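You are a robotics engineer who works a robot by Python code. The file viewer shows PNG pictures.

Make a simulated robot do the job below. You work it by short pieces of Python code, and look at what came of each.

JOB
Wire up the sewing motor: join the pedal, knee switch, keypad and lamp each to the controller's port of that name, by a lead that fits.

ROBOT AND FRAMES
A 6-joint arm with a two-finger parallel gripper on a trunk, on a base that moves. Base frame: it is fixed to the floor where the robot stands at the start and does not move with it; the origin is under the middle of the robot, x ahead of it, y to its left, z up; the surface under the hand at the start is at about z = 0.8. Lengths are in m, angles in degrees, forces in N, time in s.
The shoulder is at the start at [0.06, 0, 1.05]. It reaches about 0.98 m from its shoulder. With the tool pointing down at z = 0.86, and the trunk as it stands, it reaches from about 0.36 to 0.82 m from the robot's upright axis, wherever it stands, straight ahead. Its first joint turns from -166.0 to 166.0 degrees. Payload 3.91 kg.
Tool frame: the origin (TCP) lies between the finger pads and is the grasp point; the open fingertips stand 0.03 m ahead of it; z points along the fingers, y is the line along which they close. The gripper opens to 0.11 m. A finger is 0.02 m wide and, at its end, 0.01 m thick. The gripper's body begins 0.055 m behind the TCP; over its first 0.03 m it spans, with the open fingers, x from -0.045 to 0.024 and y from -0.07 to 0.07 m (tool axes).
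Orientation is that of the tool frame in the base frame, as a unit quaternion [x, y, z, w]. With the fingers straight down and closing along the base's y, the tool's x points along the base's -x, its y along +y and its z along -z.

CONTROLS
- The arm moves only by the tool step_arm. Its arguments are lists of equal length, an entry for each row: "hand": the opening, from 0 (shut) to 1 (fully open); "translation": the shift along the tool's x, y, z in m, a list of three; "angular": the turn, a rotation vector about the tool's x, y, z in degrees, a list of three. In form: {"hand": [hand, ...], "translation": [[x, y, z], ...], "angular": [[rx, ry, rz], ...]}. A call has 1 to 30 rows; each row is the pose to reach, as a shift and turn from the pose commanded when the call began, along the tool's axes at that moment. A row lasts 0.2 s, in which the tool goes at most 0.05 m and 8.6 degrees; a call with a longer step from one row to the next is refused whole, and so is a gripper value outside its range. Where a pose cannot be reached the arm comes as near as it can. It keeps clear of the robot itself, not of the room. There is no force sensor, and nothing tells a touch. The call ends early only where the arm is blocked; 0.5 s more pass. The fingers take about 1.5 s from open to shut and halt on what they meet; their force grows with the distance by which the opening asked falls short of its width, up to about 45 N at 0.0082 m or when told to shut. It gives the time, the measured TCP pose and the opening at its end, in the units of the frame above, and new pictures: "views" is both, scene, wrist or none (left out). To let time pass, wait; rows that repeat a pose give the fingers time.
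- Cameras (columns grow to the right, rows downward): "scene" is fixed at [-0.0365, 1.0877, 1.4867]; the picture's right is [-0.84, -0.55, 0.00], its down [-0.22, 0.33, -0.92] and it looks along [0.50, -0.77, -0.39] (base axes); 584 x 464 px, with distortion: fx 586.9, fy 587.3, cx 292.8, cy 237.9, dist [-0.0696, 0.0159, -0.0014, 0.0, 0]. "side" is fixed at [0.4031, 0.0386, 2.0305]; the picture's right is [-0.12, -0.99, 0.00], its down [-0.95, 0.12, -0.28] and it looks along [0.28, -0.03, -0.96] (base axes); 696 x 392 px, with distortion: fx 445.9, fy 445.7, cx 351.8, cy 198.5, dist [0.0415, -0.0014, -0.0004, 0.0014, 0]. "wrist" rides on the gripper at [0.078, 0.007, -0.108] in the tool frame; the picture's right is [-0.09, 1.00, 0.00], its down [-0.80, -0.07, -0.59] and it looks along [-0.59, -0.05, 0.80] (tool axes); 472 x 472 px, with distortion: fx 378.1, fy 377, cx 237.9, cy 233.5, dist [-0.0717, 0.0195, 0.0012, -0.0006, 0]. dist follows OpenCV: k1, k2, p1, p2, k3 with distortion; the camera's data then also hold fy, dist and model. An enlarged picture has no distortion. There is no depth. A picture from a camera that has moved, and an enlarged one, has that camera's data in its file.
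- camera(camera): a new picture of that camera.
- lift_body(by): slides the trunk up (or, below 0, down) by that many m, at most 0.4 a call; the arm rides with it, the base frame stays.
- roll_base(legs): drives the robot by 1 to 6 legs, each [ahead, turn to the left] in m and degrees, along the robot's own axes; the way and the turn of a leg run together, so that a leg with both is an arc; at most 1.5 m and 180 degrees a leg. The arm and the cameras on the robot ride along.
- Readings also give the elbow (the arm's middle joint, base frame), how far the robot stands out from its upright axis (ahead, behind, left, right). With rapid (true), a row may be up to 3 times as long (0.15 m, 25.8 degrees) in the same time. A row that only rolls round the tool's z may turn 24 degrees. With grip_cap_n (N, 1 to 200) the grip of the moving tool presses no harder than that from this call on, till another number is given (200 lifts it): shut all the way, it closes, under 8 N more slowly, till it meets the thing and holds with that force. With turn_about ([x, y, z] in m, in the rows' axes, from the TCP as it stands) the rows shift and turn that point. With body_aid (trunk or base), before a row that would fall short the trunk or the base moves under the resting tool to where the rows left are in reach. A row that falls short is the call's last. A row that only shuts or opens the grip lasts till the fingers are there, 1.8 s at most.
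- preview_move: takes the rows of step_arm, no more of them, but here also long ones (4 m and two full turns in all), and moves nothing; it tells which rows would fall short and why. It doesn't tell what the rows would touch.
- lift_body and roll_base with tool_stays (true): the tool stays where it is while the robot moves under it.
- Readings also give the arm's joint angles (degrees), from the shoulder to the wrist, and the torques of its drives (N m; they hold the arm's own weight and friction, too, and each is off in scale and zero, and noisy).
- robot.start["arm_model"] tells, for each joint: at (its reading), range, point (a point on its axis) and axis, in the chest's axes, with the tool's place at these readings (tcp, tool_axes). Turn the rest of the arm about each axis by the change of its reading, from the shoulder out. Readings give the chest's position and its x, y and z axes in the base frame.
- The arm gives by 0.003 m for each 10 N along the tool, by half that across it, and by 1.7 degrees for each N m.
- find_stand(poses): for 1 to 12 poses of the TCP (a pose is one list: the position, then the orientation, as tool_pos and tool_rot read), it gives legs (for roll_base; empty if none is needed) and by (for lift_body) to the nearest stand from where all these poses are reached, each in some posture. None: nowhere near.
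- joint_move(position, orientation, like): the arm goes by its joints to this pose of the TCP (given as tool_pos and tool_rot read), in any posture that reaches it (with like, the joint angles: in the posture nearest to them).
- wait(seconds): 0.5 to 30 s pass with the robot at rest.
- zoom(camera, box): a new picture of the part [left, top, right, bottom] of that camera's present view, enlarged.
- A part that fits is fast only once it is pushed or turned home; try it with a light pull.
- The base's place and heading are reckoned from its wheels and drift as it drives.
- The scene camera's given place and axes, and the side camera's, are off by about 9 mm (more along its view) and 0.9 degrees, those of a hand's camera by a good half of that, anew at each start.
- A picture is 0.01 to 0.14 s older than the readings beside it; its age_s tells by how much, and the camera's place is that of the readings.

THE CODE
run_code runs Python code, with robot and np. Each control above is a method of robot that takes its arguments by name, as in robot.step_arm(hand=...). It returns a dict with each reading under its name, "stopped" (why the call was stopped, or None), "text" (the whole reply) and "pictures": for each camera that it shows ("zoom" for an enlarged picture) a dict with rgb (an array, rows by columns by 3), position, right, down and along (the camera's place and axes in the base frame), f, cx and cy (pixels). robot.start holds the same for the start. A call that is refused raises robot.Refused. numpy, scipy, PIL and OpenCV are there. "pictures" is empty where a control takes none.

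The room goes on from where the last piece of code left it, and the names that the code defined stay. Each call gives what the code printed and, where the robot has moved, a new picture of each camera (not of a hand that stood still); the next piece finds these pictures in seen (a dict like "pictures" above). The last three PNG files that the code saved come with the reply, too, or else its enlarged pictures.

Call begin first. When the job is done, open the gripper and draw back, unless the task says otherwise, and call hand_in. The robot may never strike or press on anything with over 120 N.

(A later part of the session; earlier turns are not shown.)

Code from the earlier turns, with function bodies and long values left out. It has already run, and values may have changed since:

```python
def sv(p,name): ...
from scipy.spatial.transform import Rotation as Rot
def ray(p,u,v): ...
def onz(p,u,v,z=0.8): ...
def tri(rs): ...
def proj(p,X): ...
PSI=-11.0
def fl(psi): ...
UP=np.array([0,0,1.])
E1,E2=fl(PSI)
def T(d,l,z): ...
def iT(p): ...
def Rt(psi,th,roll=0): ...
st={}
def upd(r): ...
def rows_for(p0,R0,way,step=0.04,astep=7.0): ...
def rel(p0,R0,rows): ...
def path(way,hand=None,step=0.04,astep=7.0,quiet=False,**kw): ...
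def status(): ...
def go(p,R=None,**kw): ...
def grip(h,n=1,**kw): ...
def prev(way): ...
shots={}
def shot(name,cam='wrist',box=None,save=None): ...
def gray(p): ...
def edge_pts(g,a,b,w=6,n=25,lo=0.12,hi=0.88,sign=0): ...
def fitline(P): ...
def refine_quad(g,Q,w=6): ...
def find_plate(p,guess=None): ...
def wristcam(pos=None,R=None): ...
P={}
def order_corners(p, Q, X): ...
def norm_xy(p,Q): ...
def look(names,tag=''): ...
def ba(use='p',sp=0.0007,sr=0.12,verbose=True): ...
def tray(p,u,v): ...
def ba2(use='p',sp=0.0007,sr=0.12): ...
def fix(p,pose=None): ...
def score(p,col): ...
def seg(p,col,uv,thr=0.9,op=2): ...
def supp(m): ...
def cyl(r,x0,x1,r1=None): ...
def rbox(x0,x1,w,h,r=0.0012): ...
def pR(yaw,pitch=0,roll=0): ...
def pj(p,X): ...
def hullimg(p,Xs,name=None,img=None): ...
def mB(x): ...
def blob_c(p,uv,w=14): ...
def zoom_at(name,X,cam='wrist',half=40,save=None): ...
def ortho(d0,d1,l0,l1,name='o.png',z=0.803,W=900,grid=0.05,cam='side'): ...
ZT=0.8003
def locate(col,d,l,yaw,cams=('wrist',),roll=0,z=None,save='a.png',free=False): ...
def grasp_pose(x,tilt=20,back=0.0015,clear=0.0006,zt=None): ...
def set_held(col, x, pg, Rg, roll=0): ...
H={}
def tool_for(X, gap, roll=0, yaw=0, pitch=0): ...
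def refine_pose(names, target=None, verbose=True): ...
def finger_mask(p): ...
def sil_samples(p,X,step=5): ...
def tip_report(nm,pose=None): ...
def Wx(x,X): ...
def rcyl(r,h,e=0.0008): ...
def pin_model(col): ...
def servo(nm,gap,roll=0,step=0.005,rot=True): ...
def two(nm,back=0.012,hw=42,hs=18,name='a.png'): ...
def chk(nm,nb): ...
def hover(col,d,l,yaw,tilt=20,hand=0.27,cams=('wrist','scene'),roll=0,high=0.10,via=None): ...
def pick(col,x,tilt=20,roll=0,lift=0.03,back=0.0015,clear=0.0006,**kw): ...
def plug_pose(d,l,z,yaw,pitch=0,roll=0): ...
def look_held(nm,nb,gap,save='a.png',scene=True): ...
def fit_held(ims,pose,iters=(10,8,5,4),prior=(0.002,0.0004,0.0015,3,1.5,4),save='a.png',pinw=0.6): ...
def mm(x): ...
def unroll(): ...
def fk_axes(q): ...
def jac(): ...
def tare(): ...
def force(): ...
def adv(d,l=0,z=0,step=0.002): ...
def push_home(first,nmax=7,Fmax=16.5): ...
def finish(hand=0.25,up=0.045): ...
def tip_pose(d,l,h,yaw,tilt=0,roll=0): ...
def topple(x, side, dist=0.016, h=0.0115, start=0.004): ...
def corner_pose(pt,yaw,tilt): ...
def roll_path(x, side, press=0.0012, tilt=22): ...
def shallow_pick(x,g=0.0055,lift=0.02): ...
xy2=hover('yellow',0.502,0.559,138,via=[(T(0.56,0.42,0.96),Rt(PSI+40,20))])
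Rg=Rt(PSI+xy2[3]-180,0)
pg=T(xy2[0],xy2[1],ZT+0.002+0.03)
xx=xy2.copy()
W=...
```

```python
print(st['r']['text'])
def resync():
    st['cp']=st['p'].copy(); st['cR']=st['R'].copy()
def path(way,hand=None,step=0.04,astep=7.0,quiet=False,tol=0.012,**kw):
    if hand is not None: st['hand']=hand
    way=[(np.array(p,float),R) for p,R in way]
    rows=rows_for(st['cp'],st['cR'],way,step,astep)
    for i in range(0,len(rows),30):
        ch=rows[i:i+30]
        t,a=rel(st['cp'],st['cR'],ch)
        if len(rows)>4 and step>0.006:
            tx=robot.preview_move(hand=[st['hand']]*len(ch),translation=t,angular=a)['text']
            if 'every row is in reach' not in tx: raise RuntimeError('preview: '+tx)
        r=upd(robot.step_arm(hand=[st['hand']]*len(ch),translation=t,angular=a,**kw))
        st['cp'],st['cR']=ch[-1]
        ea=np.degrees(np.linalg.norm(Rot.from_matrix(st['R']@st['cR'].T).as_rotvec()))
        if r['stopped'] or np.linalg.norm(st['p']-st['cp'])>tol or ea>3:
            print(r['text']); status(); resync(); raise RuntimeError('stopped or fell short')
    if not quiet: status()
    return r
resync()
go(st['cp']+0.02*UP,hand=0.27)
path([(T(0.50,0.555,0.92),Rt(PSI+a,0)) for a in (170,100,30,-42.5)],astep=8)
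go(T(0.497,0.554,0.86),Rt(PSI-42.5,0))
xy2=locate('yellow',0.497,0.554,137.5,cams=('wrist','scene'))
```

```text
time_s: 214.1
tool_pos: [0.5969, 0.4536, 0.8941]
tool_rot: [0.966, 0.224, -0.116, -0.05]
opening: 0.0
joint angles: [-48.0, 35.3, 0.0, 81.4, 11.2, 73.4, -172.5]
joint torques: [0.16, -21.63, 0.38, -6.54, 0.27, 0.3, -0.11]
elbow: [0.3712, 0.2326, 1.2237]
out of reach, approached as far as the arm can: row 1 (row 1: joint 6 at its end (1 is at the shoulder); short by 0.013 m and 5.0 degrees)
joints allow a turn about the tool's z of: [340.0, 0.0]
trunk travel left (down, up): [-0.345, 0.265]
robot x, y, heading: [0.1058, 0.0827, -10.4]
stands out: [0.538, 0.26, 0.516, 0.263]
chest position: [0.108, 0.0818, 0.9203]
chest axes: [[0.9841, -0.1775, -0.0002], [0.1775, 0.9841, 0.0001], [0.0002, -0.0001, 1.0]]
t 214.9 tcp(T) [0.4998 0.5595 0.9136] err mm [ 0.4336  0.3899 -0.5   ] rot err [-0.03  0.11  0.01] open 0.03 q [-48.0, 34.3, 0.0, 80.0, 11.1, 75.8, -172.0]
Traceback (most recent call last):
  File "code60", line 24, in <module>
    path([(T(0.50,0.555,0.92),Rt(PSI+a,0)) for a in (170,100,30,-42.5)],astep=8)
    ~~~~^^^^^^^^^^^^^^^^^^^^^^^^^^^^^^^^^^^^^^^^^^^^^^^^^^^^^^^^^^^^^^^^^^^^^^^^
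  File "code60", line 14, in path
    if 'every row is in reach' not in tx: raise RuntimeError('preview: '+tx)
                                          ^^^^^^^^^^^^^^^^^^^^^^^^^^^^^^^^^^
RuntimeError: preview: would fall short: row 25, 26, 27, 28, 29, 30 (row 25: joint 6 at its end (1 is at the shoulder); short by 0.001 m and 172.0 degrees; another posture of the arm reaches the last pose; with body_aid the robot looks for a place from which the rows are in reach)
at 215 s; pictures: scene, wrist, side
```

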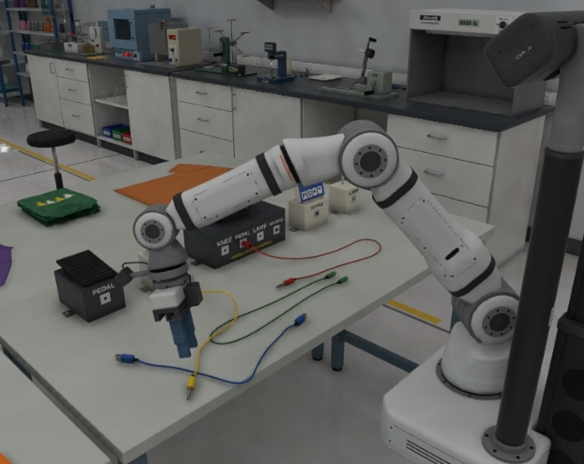

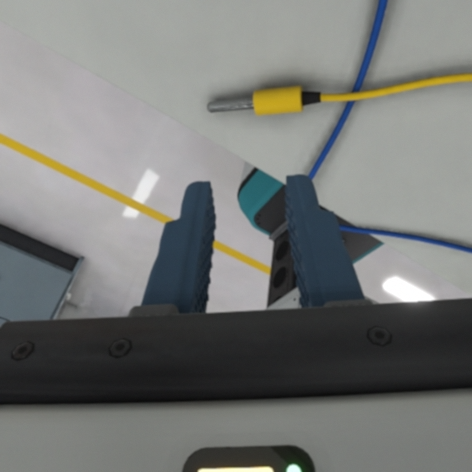

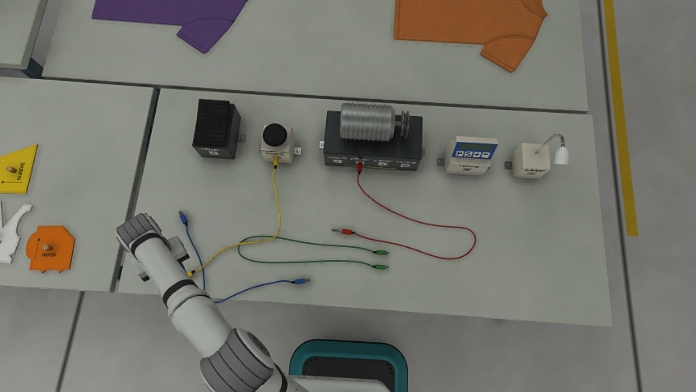

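```python
def path(way,hand=None,step=0.04,astep=7.0,quiet=False,tol=0.012,**kw):
    if hand is not None: st['hand']=hand
    way=[(np.array(p,float),R) for p,R in way]
    rows=rows_for(st['cp'],st['cR'],way,step,astep)
    while rows:
        n=0
        while n<min(30,len(rows)) and np.degrees(Rot.from_matrix(st['cR'].T@rows[n][1]).magnitude())<140: n+=1
        ch,rows=rows[:n],rows[n:]
        t,a=rel(st['cp'],st['cR'],ch)
        if len(ch)>2 and step>0.006:
            tx=robot.preview_move(hand=[st['hand']]*len(ch),translation=t,angular=a)['text']
            if 'every row is in reach' not in tx: raise RuntimeError('preview: '+tx)
        r=upd(robot.step_arm(hand=[st['hand']]*len(ch),translation=t,angular=a,**kw))
        st['cp'],st['cR']=ch[-1]
        ea=np.degrees(Rot.from_matrix(st['R']@st['cR'].T).magnitude())
        if r['stopped'] or 'out of reach' in r['text'] or np.linalg.norm(st['p']-st['cp'])>tol or ea>3:
            print(r['text']); status(); resync(); raise RuntimeError('stopped or fell short')
    if not quiet: status()
    return r
path([(T(0.50,0.555,0.92),Rt(PSI+a,0)) for a in (170,100,30,-42.5)],astep=8)
go(T(0.497,0.554,0.86),Rt(PSI-42.5,0))
xy2=locate('yellow',0.497,0.554,137.5,cams=('wrist','scene'))
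```

```text
t 222.7 tcp(T) [0.501  0.5566 0.9191] err mm [ 0.9964  1.6213 -0.9   ] rot err [-0.26  0.26  0.16] open 0.03 q [-51.6, 28.7, 0.0, 87.5, 0.0, 64.1, 94.8]
t 223.6 tcp(T) [0.4979 0.5543 0.8615] err mm [0.885  0.2847 1.5   ] rot err [-0.2   0.1   0.27] open 0.03 q [-51.8, 31.9, 0.0, 92.0, 0.0, 56.4, 94.8]
yellow at [  0.5036   0.553    0.8041 133.9161  -2.5099   1.0166   1.0285   0.5119] res px 1.00027731121273
at 224 s; pictures: scene, wrist, side, a.png
```

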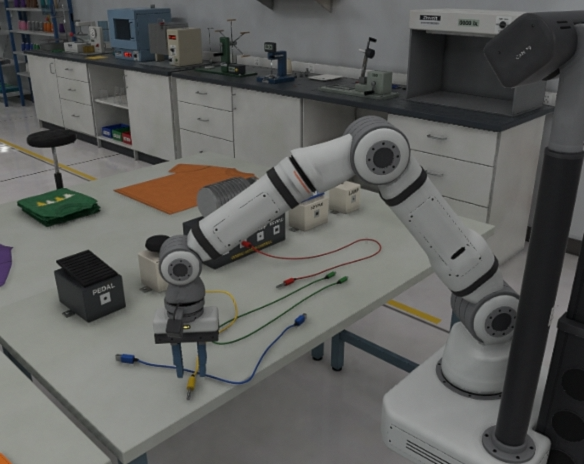

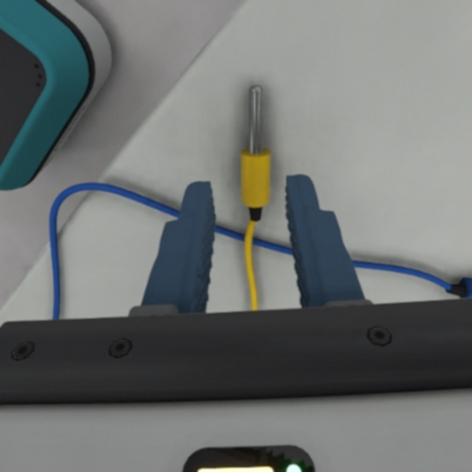

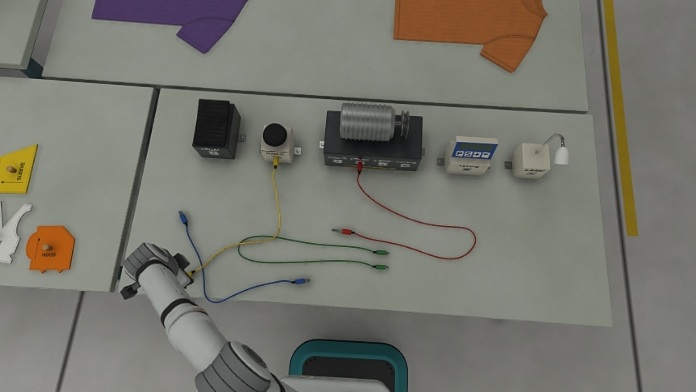

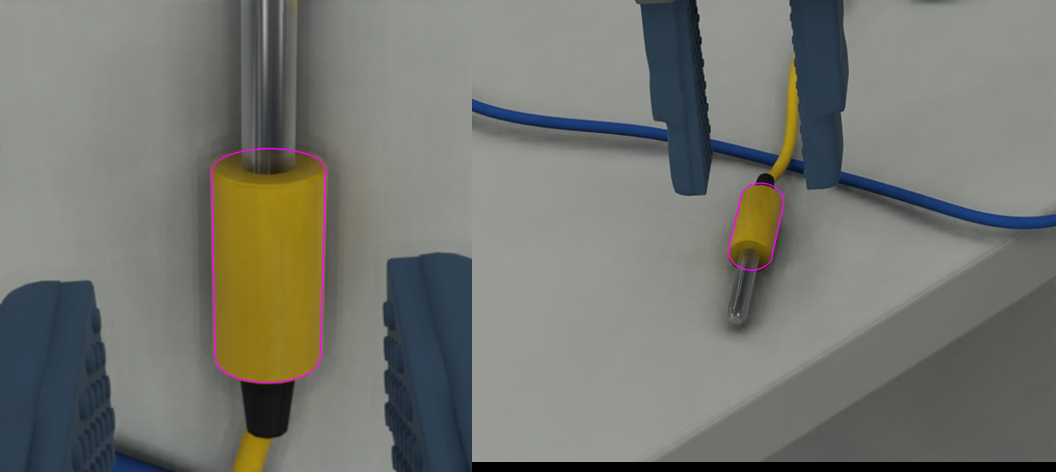

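```python
xy2=locate('yellow',0.501,0.555,134,cams=('wrist',),save=None)
Rg=Rt(PSI+xy2[3]-180,0); pg=T(xy2[0],xy2[1],ZT+0.0015+0.03)
go(pg+0.012*UP,Rg,quiet=True); go(pg,Rg,step=0.005); grip(0.0)
assert st['r']['opening']>0.011
xx=xy2.copy(); xx[2]=0.8075; set_held('yellow',xx,pg,Rg); H['R']=Rg.T@pR(PSI+xy2[3],0)
go(pg+0.05*UP,Rg,step=0.015)
W=[plug_pose(0.50,0.48,0.90,165),plug_pose(0.50,0.38,0.92,200),plug_pose(0.53,0.28,0.92,245),plug_pose(0.60,0.235,0.89,290),plug_pose(0.69,0.225,0.84,325)]
path(W,step=0.025,astep=6)
zoom_at('t',T(0.66,0.30,0.84),'scene',90,save='a.png');
```

```text
yellow at [  0.5022   0.5543   0.808  133.9138  -1.484    1.0018   1.0068   1.04  ] res px 0.8009601956599127
t 225.0 tcp(T) [0.5023 0.5543 0.8328] err mm [0.0528 0.0075 1.    ] rot err [-0.2   0.11  0.11] open 0.03 q [-51.4, 34.2, 0.0, 92.9, 0.0, 53.1, 98.3]
t 225.8 tcp(T) [0.5023 0.5544 0.8326] err mm [0.1319 0.1247 0.8   ] rot err [-0.2   0.11  0.11] open 0.0122 q [-51.4, 34.3, 0.0, 92.9, 0.0, 53.1, 98.3]
t 227.0 tcp(T) [0.5024 0.5548 0.8805] err mm [ 0.1537  0.5364 -1.3   ] rot err [-0.2   0.11  0.11] open 0.0122 q [-51.3, 30.9, 0.0, 90.1, 0.0, 59.2, 98.1]
t 234.6 tcp(T) [0.6909 0.2243 0.8637] err mm [ 0.8857 -0.6509 -0.6   ] rot err [-0.11  0.04  0.1 ] open 0.0122 q [-12.1, 29.5, 0.0, 95.6, -0.1, 55.0, -132.2]
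at 235 s; pictures: scene, wrist, side, a.png
```

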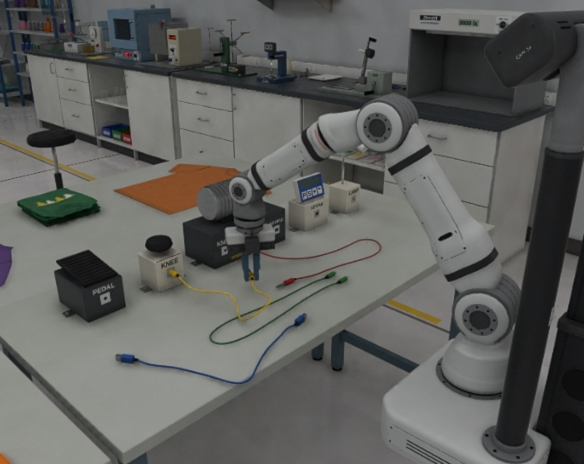

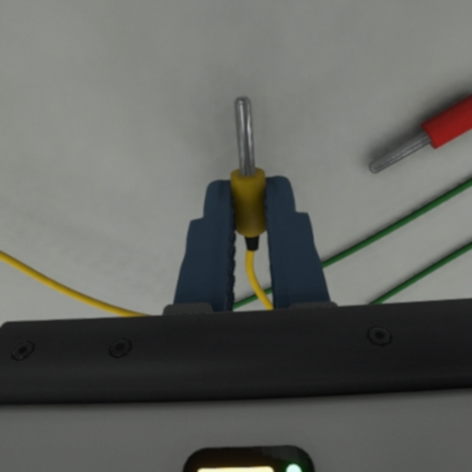

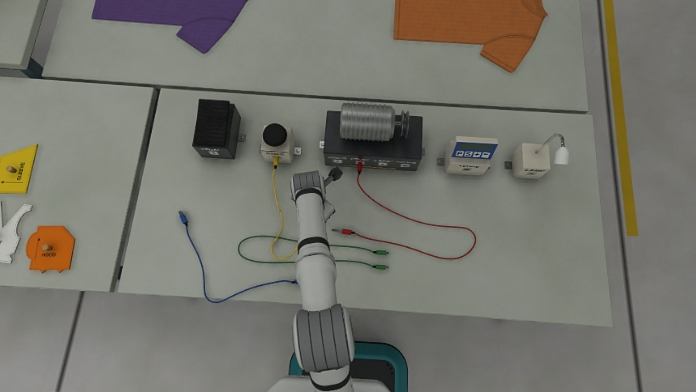

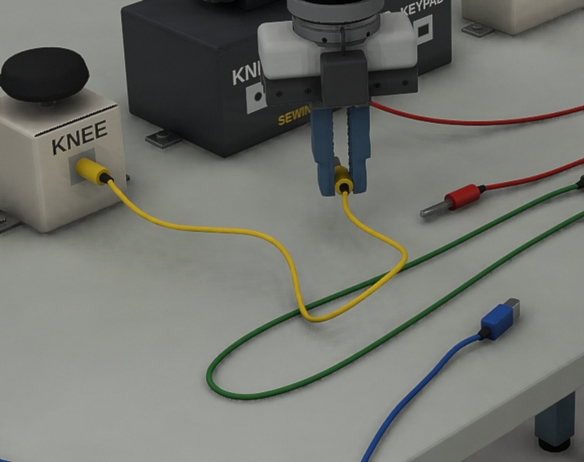

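```python
go(*plug_pose(0.725,0.225,0.83,335),step=0.015); go(*plug_pose(0.725,0.225,0.8085,335),step=0.005)
grip(0.27); go(st['cp']+0.08*UP-0.02*E1,step=0.025)
path([(T(0.69,0.23,0.93),Rt(PSI+a,0)) for a in (100,40)],astep=8,quiet=True)
xy2=hover('yellow',0.725,0.225,-25,high=0.07)
```

```text
t 235.7 tcp(T) [0.7255 0.2249 0.8531] err mm [ 0.5231 -0.1322 -1.2   ] rot err [-0.18  0.18 -0.  ] open 0.0122 q [-11.3, 34.7, 0.0, 88.3, -0.1, 57.2, -142.8]
t 237.0 tcp(T) [0.7241 0.2243 0.8316] err mm [-0.8921 -0.7129 -1.2   ] rot err [-0.18  0.18 -0.11] open 0.0122 q [-11.4, 36.1, 0.0, 89.5, -0.1, 54.6, -142.7]
t 238.2 tcp(T) [0.7244 0.2242 0.832 ] err mm [-0.5785 -0.7538 -0.8   ] rot err [-0.18  0.18 -0.11] open 0.0294 q [-11.3, 36.1, 0.0, 89.4, -0.1, 54.7, -142.7]
t 239.5 tcp(T) [0.7057 0.2246 0.9109] err mm [ 0.7135 -0.4173 -1.9   ] rot err [-0.18  0.18 -0.11] open 0.0294 q [-11.8, 28.5, 0.0, 89.0, -0.1, 62.7, -142.2]
t 246.0 tcp(T) [0.714  0.2303 0.8559] err mm [-0.36    0.2944 -1.5084] rot err [-0.07 -0.07  0.05] open 0.0294 q [-16.8, 27.4, 0.0, 102.6, -22.6, 37.1, 59.1]
yellow at [  0.7259   0.2217   0.8064 -18.2079  -0.4277   0.9995   1.0025  -0.4516] res px 1.2110638485541974
at 246 s; pictures: scene, wrist, side, a.png
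```

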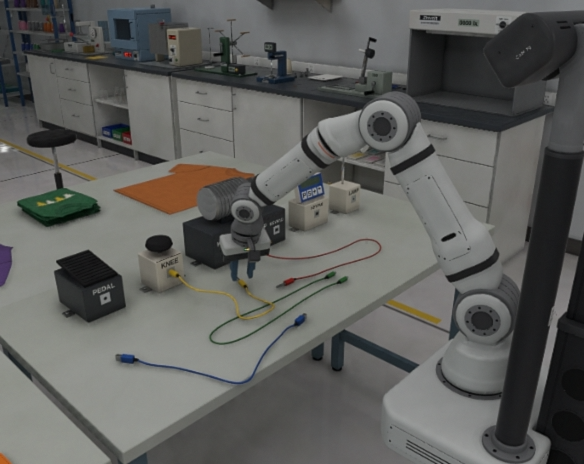

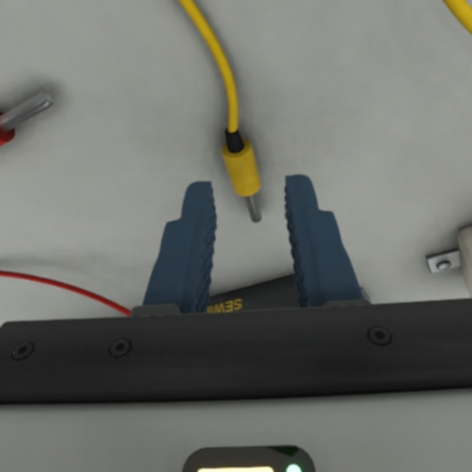

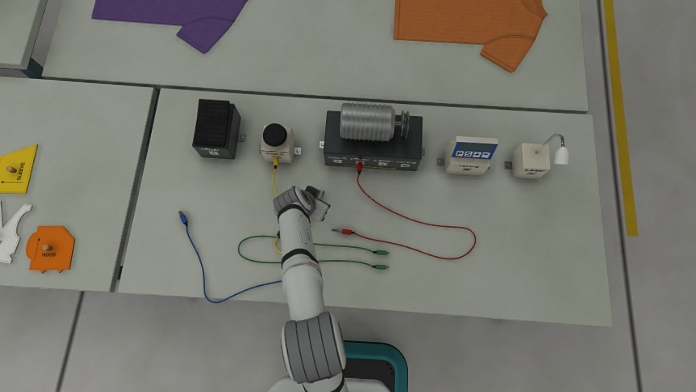

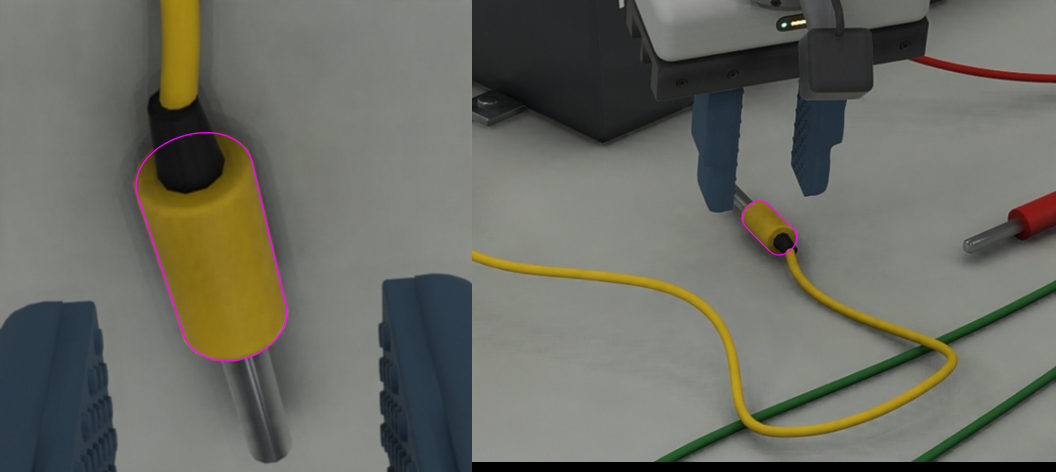

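```python
def look_held(nm,nb,save='a.png',scene=True,prior=(0.0015,0.0004,0.001,3,1,1.5),pinw=1.0):
    pose=refine_pose(nb+[nm],nm)
    cen=pose[0]+pose[1]@(H['c']+H['R'][:,0]*0.006)
    zoom_at('iw',cen,'wrist',56); ims=[fix(shots['iw'],pose)]
    if scene: zoom_at('is',cen,'scene',20); ims.append(fix(shots['is']))
    c,Rh,xx=fit_held(ims,pose,save=save,prior=prior,pinw=pinw)
    H['c'],H['R']=c,Rh
    if H['col']!='blue': unroll()
    tip_report(nm)
pick('yellow',xy2,lift=0.035)
p1,R1=tool_for(P['cK'],0.04); go(p1+0.005*UP,R1,step=0.02,astep=5)
go(*tool_for(P['cK'],0.025),step=0.01)
look_held('cK',['cL'])
```

```text
t 247.4 tcp(T) [0.7148 0.2257 0.8311] err mm [ 0.0295  0.3952 -1.3084] rot err [-0.13 -0.1  -0.23] open 0.0294 q [-15.6, 28.8, 0.0, 105.0, -22.0, 31.5, 52.2]
t 248.2 tcp(T) [0.7148 0.2257 0.831 ] err mm [ 0.0295  0.3952 -1.4084] rot err [ 0.02 -0.1   0.3 ] open 0.0124 q [-15.5, 28.8, 0.0, 105.0, -21.8, 31.3, 51.5]
t 249.4 tcp(T) [0.7152 0.2254 0.866 ] err mm [ 0.4985  0.0788 -1.4084] rot err [-0.09 -0.07  0.28] open 0.0124 q [-15.5, 25.8, 0.0, 103.5, -19.4, 35.5, 48.6]
t 250.9 tcp(T) [0.7514 0.1746 0.8757] err mm [ 0.6769 -0.0792 -0.0332] rot err [-0.18 -0.01  0.13] open 0.0124 q [-7.0, 27.3, 0.0, 99.4, -5.1, 33.6, 11.5]
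t 251.9 tcp(T) [0.7648 0.175  0.8698] err mm [-0.9649  0.3781 -0.9332] rot err [-0.16 -0.01  0.01] open 0.0124 q [-6.9, 29.4, 0.0, 96.8, -4.9, 34.1, 11.3]
pose from ['cL#', 'cL', 'cK'] true-cmd mm [-0.66 -0.7  -0.95] rot [-0.12 -0.01  0.  ] res 0.31
held shift mm [0.75 0.11 0.07] roll,pitch,yaw [-0.1   0.23 -0.04] n 89 78 med res pin 0.86 body 1.32 -1.29
tip - port mm (d,l,z) [-24.91  -0.68  -0.71] yaw,pitch,roll [-0.04  0.23 -0.12]
at 252 s; pictures: scene, wrist, side, a.png
```

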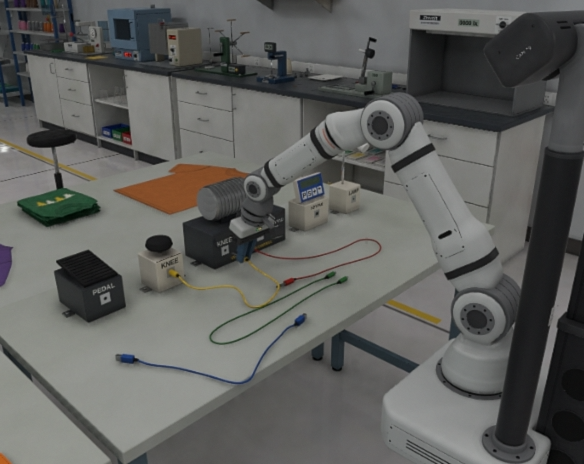

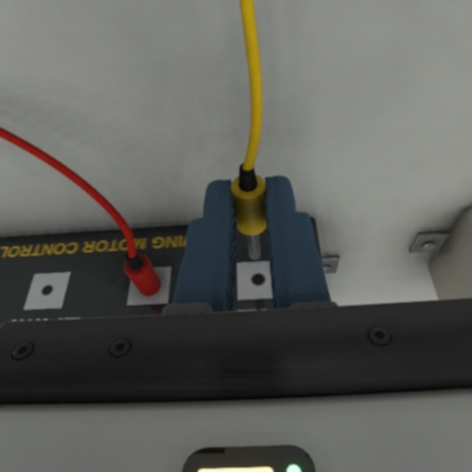

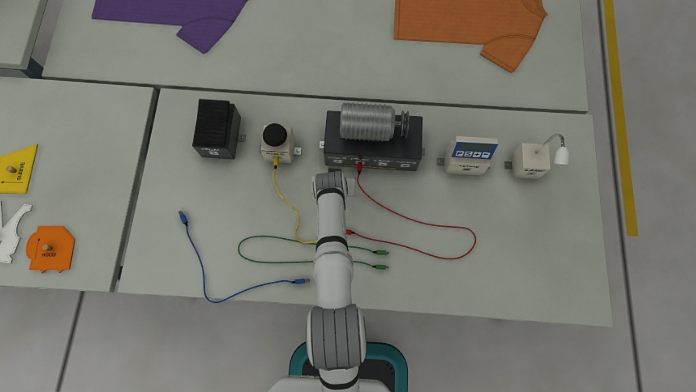

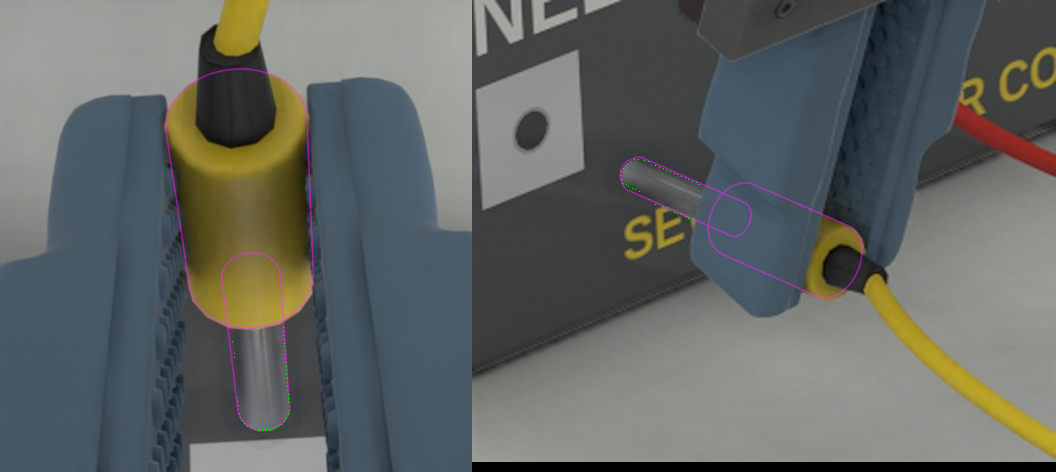

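```python
def enter(nm,nb,depth=0.007,roll=0):
    servo(nm,0.012,roll); refine_pose(nb+[nm],nm); tip_report(nm)
    servo(nm,0.003,roll,rot=False); tare(); two(nm,name='a.png')
    adv(0.003+depth); two(nm,name='b.png')
    return force()
F=enter('cK',['cL'])
if abs(F[0])<5:
    push_home([0.010,0.008,0.005,0.002]); two('cK',hw=55,name='c.png')
```

```text
t 252.9 tcp(T) [0.7791 0.176  0.8708] err mm [ 0.4051  0.76   -0.8628] rot err [-0.33 -0.21 -0.03] open 0.0124 q [-6.8, 31.0, 0.0, 93.8, -4.7, 35.4, 10.9]
pose from ['cL#', 'cL'] true-cmd mm [-0.52  0.09 -0.25] rot [-0.21 -0.28 -0.04] res 0.19
tip - port mm (d,l,z) [-11.75   0.71   0.95] yaw,pitch,roll [-0.04  0.27 -0.09]
t 253.6 tcp(T) [0.7883 0.1741 0.8705] err mm [ 0.7878 -0.4266 -0.2117] rot err [0.05 0.22 0.03] open 0.0124 q [-6.5, 32.3, 0.0, 91.7, -4.0, 36.5, 10.1]
adv 10.0 -> tip depth 7.5 lag [ 0.1  1.3 -0.6] F [ 0.  -0.2 -0.4] open 0.0124
adv 10.0 -> tip depth 16.7 lag [-0.6  2.6 -1. ] F [ 2.3 -1.  -0.3] open 0.0124
adv 8.0 -> tip depth 21.3 lag [-3.7 -0.1 -1.3] F [10.8 -0.6 -1.2] open 0.0124
adv 5.0 -> tip depth 28.0 lag [-2.   1.6 -1.7] F [ 8.8  0.1 -0.4] open 0.0124
adv 2.0 -> tip depth 28.6 lag [-3.5  1.  -1.3] F [ 8.  -0.1  0.1] open 0.0124
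adv 1.5 -> tip depth 29.9 lag [-3.7  0.5 -0.5] F [ 7.9 -0.2  1.2] open 0.0124
adv 1.5 -> tip depth 30.5 lag [-4.6  0.1  0.2] F [10.4 -1.4  0.6] open 0.0124
adv 1.5 -> tip depth 30.6 lag [-6.   0.   0.3] F [13.3 -1.  -0.4] open 0.0124
adv 1.5 -> tip depth 30.6 lag [-7.4  0.   0.4] F [19.2  0.  -1.2] open 0.0124
at 260 s; pictures: scene, wrist, side, a.png, b.png, c.png
```

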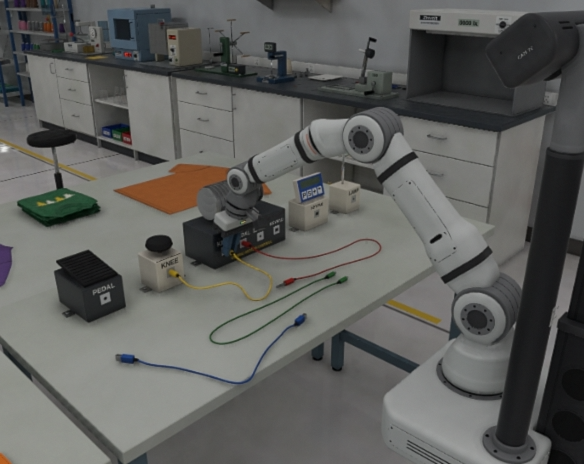

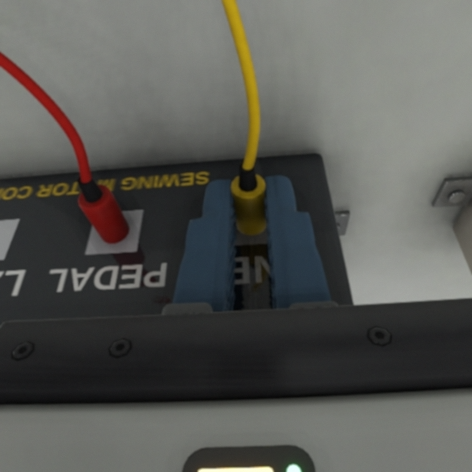

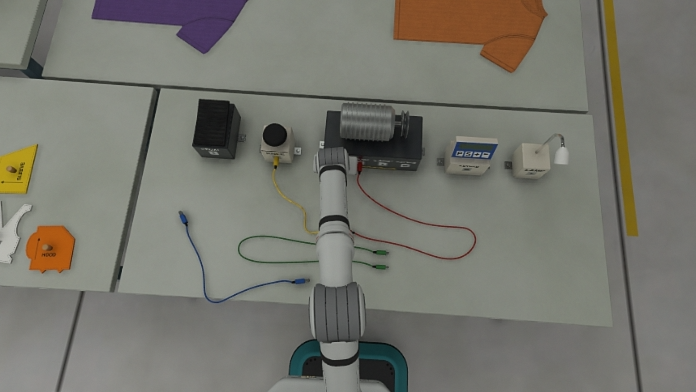

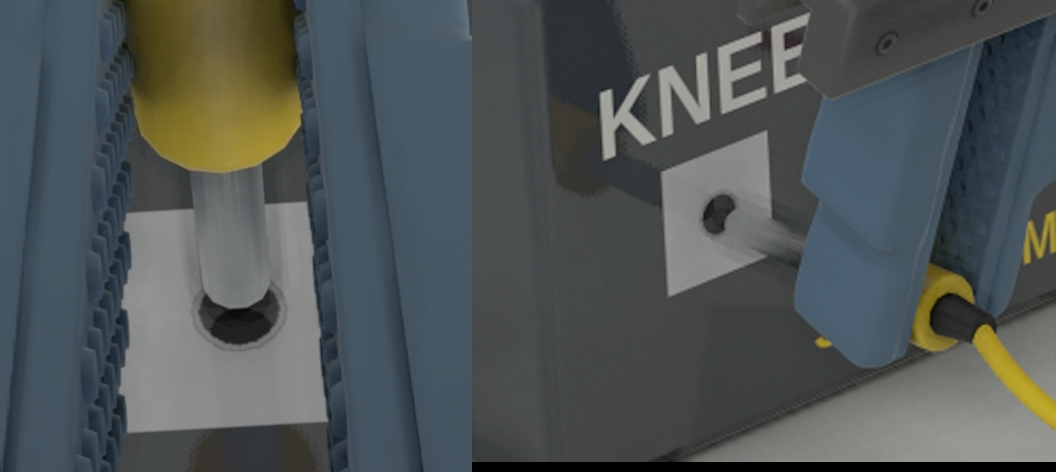

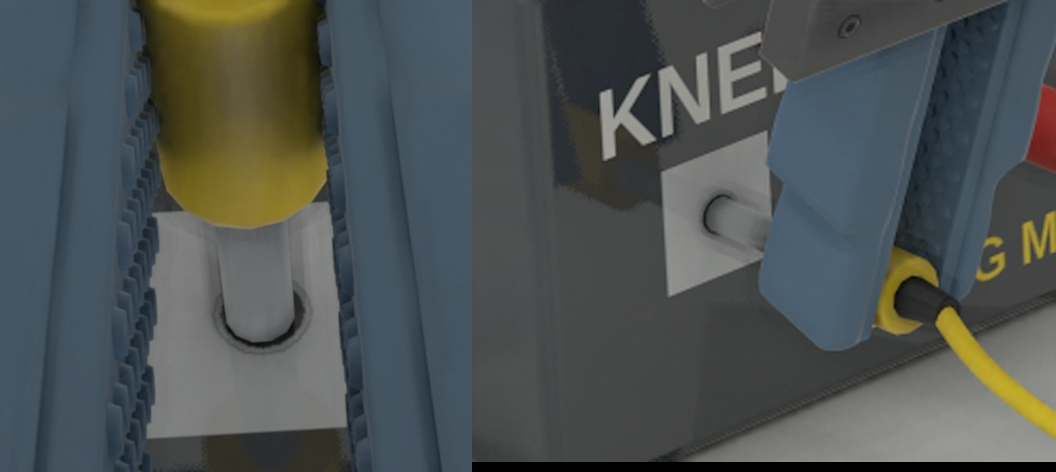

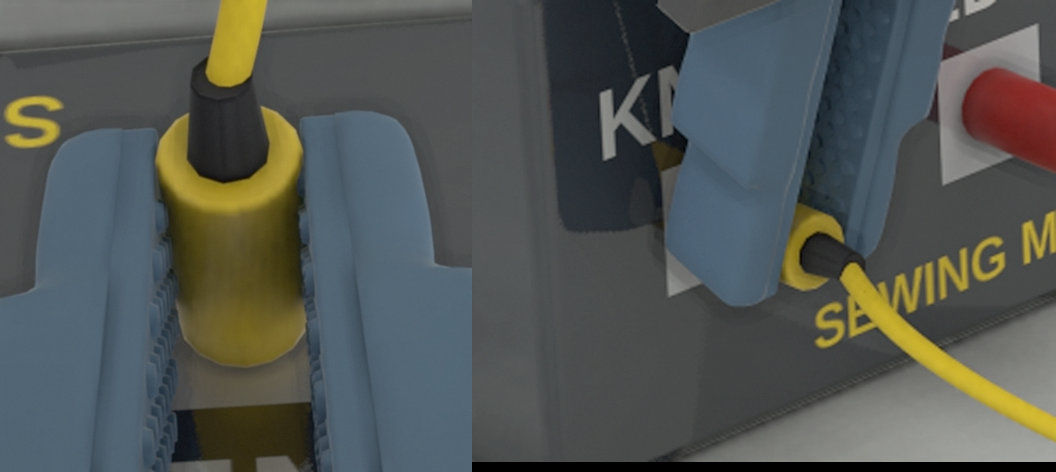

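```python
def finish(hand=0.25,up=0.045):
    F=force()[0]; k=0.00034
    adv(-(F+4)*k,step=0.003)      # light pull
    adv(19*k,step=0.003)          # seat again
    adv(-(force()[0]-1.5)*k,step=0.003)
    grip(hand)
    go(st['cp']-up*st['cR'][:,2]-0.012*E1,step=0.015,quiet=True)
finish(); two('cK',hw=55,hs=25)
go(T(0.66,0.10,0.98),Rt(PSI+30,20),quiet=True); go(T(0.60,-0.25,1.0),Rt(PSI+30,20))
ortho(0.42,0.88,-0.3,0.72,'b.png',W=1020,grid=0.1)
```

```text
adv -7.9 -> tip depth 30.6 lag [ 0.1 -0.  -0.2] F [-3.3 -1.8  2. ] open 0.0124
adv 6.5 -> tip depth 30.6 lag [-6.1  0.   0.2] F [15.7 -0.6 -0.4] open 0.0124
adv -4.8 -> tip depth 30.5 lag [-1.4 -0.  -0. ] F [ 0.4 -2.1  1.1] open 0.0124
t 262.7 tcp(T) [0.8222 0.1752 0.8694] err mm [-0.026   0.6648 -1.3117] rot err [0.16 0.1  0.06] open 0.0274 q [-6.0, 36.8, 0.0, 83.7, -3.2, 40.1, 8.8]
t 267.6 tcp(T) [ 0.5996 -0.251   0.9988] err mm [-0.3903 -1.0007 -1.2   ] rot err [ 0.06 -0.19  0.06] open 0.0274 q [45.8, 22.4, 0.0, 86.6, 21.3, 67.1, -82.8]
at 268 s; pictures: scene, wrist, side, a.png, b.png
```

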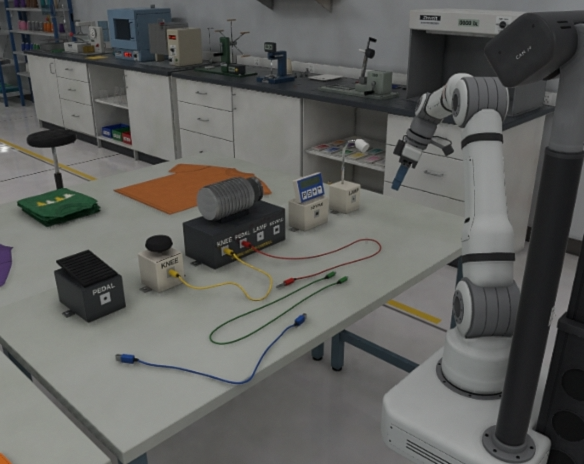

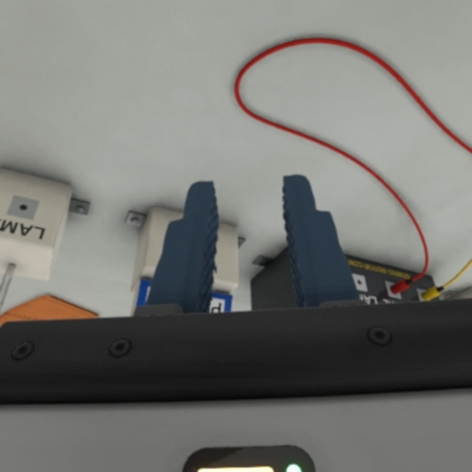

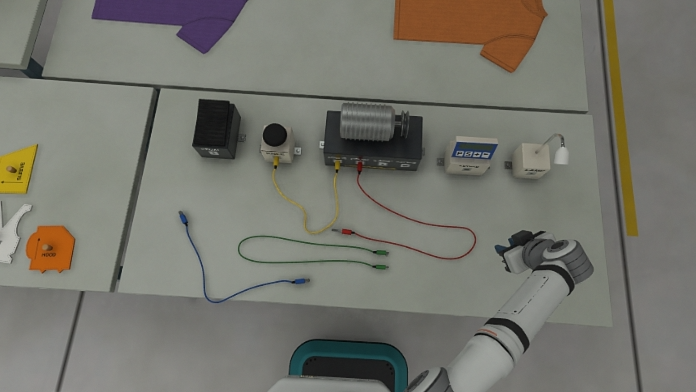

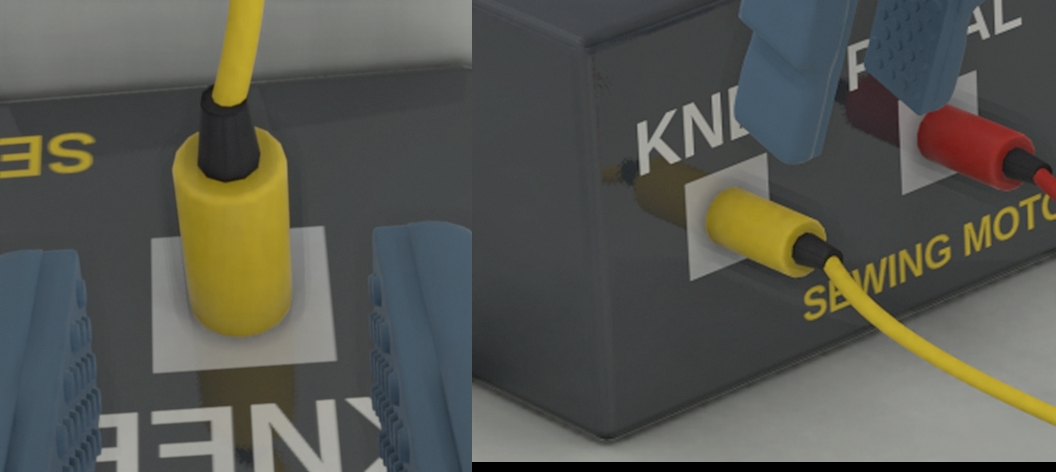

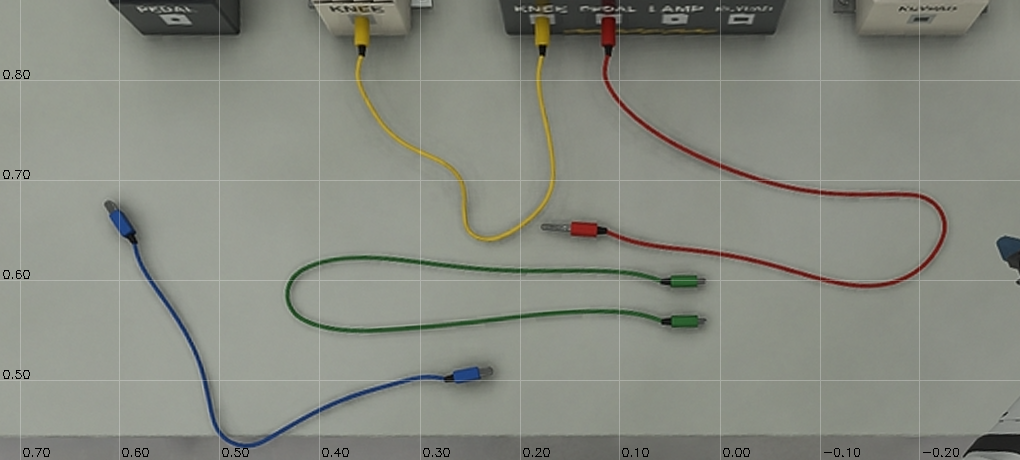

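```python
xr=hover('red',0.650,0.136,86.7,via=[(T(0.63,0.0,0.97),Rt(PSI+70,20))])
pick('red',xr,lift=0.04)
path([plug_pose(0.665,0.20,0.90,85),plug_pose(0.685,0.33,0.925,75),plug_pose(0.71,0.46,0.91,45),plug_pose(0.74,0.525,0.865,8)],step=0.02,astep=5)
go(*tool_for(P['P'],0.025),step=0.01)
zoom_at('t',T(0.68,0.25,0.84),'scene',130,save='b.png')
look_held('P',[],save='c.png')
```

```text
t 271.4 tcp(T) [0.6496 0.1237 0.8563] err mm [ 0.3041 -0.531  -1.1084] rot err [-0.04 -0.01 -0.15] open 0.0295 q [6.3, 24.2, 0.0, 108.1, 25.9, 51.6, -109.0]
red at [ 0.6507  0.1366  0.8073 86.2933 -0.8835  0.997   0.9934  1.3692] res px 1.2776420886414346
t 272.8 tcp(T) [0.6501 0.1248 0.8316] err mm [ 0.2029 -0.05   -0.8084] rot err [ 0.06  0.15 -0.2 ] open 0.0295 q [6.2, 26.3, 0.0, 109.2, 27.1, 48.5, -110.4]
t 273.6 tcp(T) [0.6503 0.1249 0.8312] err mm [ 0.3992 -0.0118 -1.2084] rot err [ 0.06  0.15 -0.2 ] open 0.0125 q [6.2, 26.4, 0.0, 109.1, 27.1, 48.4, -110.4]
t 274.8 tcp(T) [0.6498 0.1239 0.8705] err mm [-0.1162 -1.0289 -1.9084] rot err [-0.03  0.08 -0.22] open 0.0125 q [6.2, 22.9, 0.0, 107.3, 25.2, 53.3, -107.4]
t 280.7 tcp(T) [0.7285 0.5245 0.8894] err mm [ 0.1435  1.1779 -1.0084] rot err [ 0.2  -0.06 -0.11] open 0.0125 q [-38.2, 42.7, 0.0, 69.8, -13.0, 50.9, 37.9]
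t 282.2 tcp(T) [0.7661 0.5294 0.8694] err mm [ 0.3613  0.2686 -1.3332] rot err [-0.05 -0.02  0.03] open 0.0125 q [-37.3, 50.1, 0.0, 59.0, -14.9, 55.8, 44.9]
pose from ['P'] true-cmd mm [ 0.42 -0.56 -0.19] rot [-0.05 -0.05  0.01] res 0.03
held shift mm [-0.3   0.18  1.05] roll,pitch,yaw [-0.38  0.21  0.34] n 49 75 med res pin 1.59 body 0.92 -0.39
tip - port mm (d,l,z) [-24.86  -0.14   1.05] yaw,pitch,roll [ 0.35  0.26 -0.06]
at 282 s; pictures: scene, wrist, side, a.png, b.png, c.png
```

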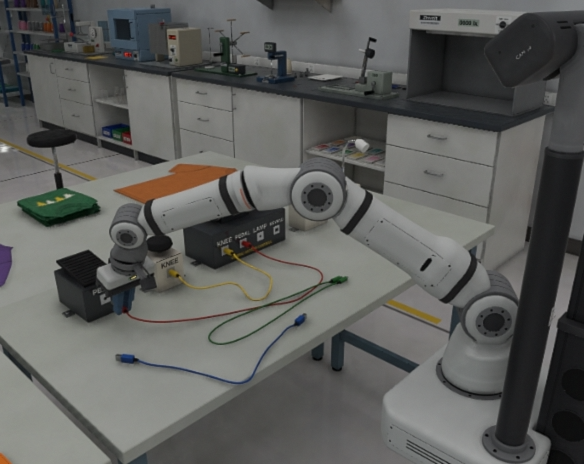

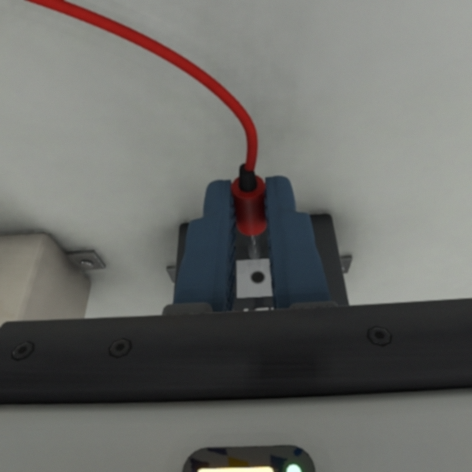

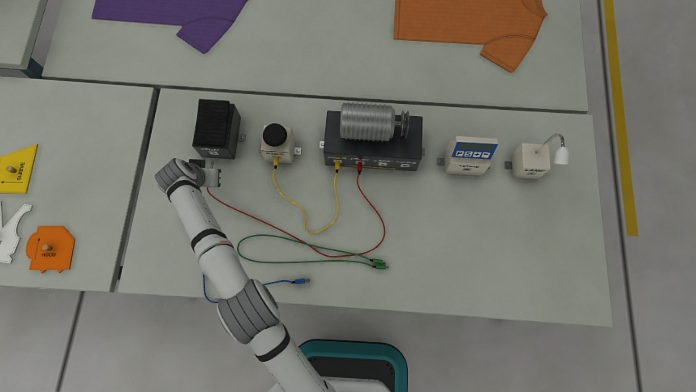

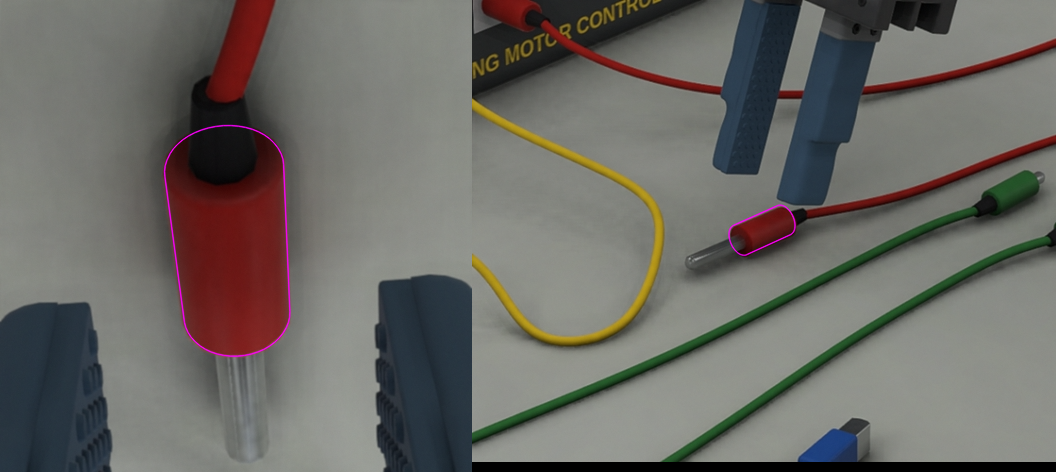

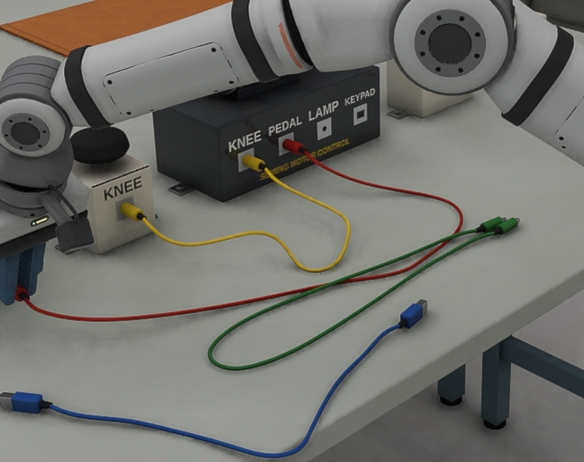

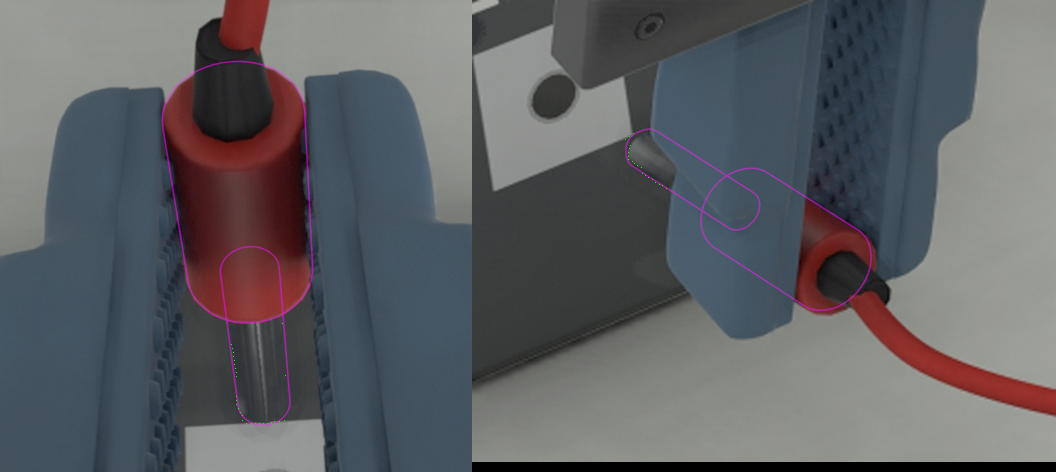

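```python
F=enter('P',[])
if abs(F[0])<5:
    push_home([0.010,0.008,0.005,0.002]); two('P',hw=55,name='c.png')
```

```text
t 283.1 tcp(T) [0.7804 0.5309 0.8687] err mm [ 1.7782  1.2909 -1.2202] rot err [ 0.12  0.17 -0.28] open 0.0125 q [-36.6, 52.5, 0.0, 54.5, -13.9, 57.9, 43.8]
pose from ['P'] true-cmd mm [ 0.83  0.52 -0.71] rot [ 0.09  0.19 -0.28] res 0.01
tip - port mm (d,l,z) [-11.7    0.87  -0.74] yaw,pitch,roll [-0.29 -0.24  0.14]
t 284.0 tcp(T) [0.7881 0.5293 0.8685] err mm [ 0.7231  0.5872 -2.165 ] rot err [ 0.1   0.19 -0.15] open 0.0125 q [-36.1, 53.6, 0.0, 52.2, -13.6, 58.9, 42.9]
adv 10.0 -> tip depth 5.7 lag [-0.5  0.9 -0.8] F [-0.8 -1.4  0.3] open 0.0125
adv 10.0 -> tip depth 15.9 lag [-0.2  0.4 -0.3] F [ 1.7 -1.1 -0.1] open 0.0125
adv 8.0 -> tip depth 19.7 lag [-4.2  0.9 -1.2] F [12.1  1.6 -0.3] open 0.0125
adv 5.0 -> tip depth 26.0 lag [-3.   1.6 -1. ] F [9.2 0.5 0.6] open 0.0125
adv 2.0 -> tip depth 27.2 lag [-3.9  0.9 -0.3] F [ 8.6  0.2 -1. ] open 0.0125
adv 1.5 -> tip depth 29.5 lag [-3.   0.7 -0.3] F [7.6 0.3 0.5] open 0.0125
adv 1.5 -> tip depth 30.1 lag [-3.9  1.1 -0.4] F [9.7 0.6 0.7] open 0.0125
adv 1.5 -> tip depth 30.2 lag [-5.3  1.2 -0.3] F [14.9  2.9  1.2] open 0.0125
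adv 1.5 -> tip depth 30.2 lag [-6.8  1.2 -0.3] F [16.5  2.  -1.2] open 0.0125
at 291 s; pictures: scene, wrist, side, a.png, b.png, c.png
```

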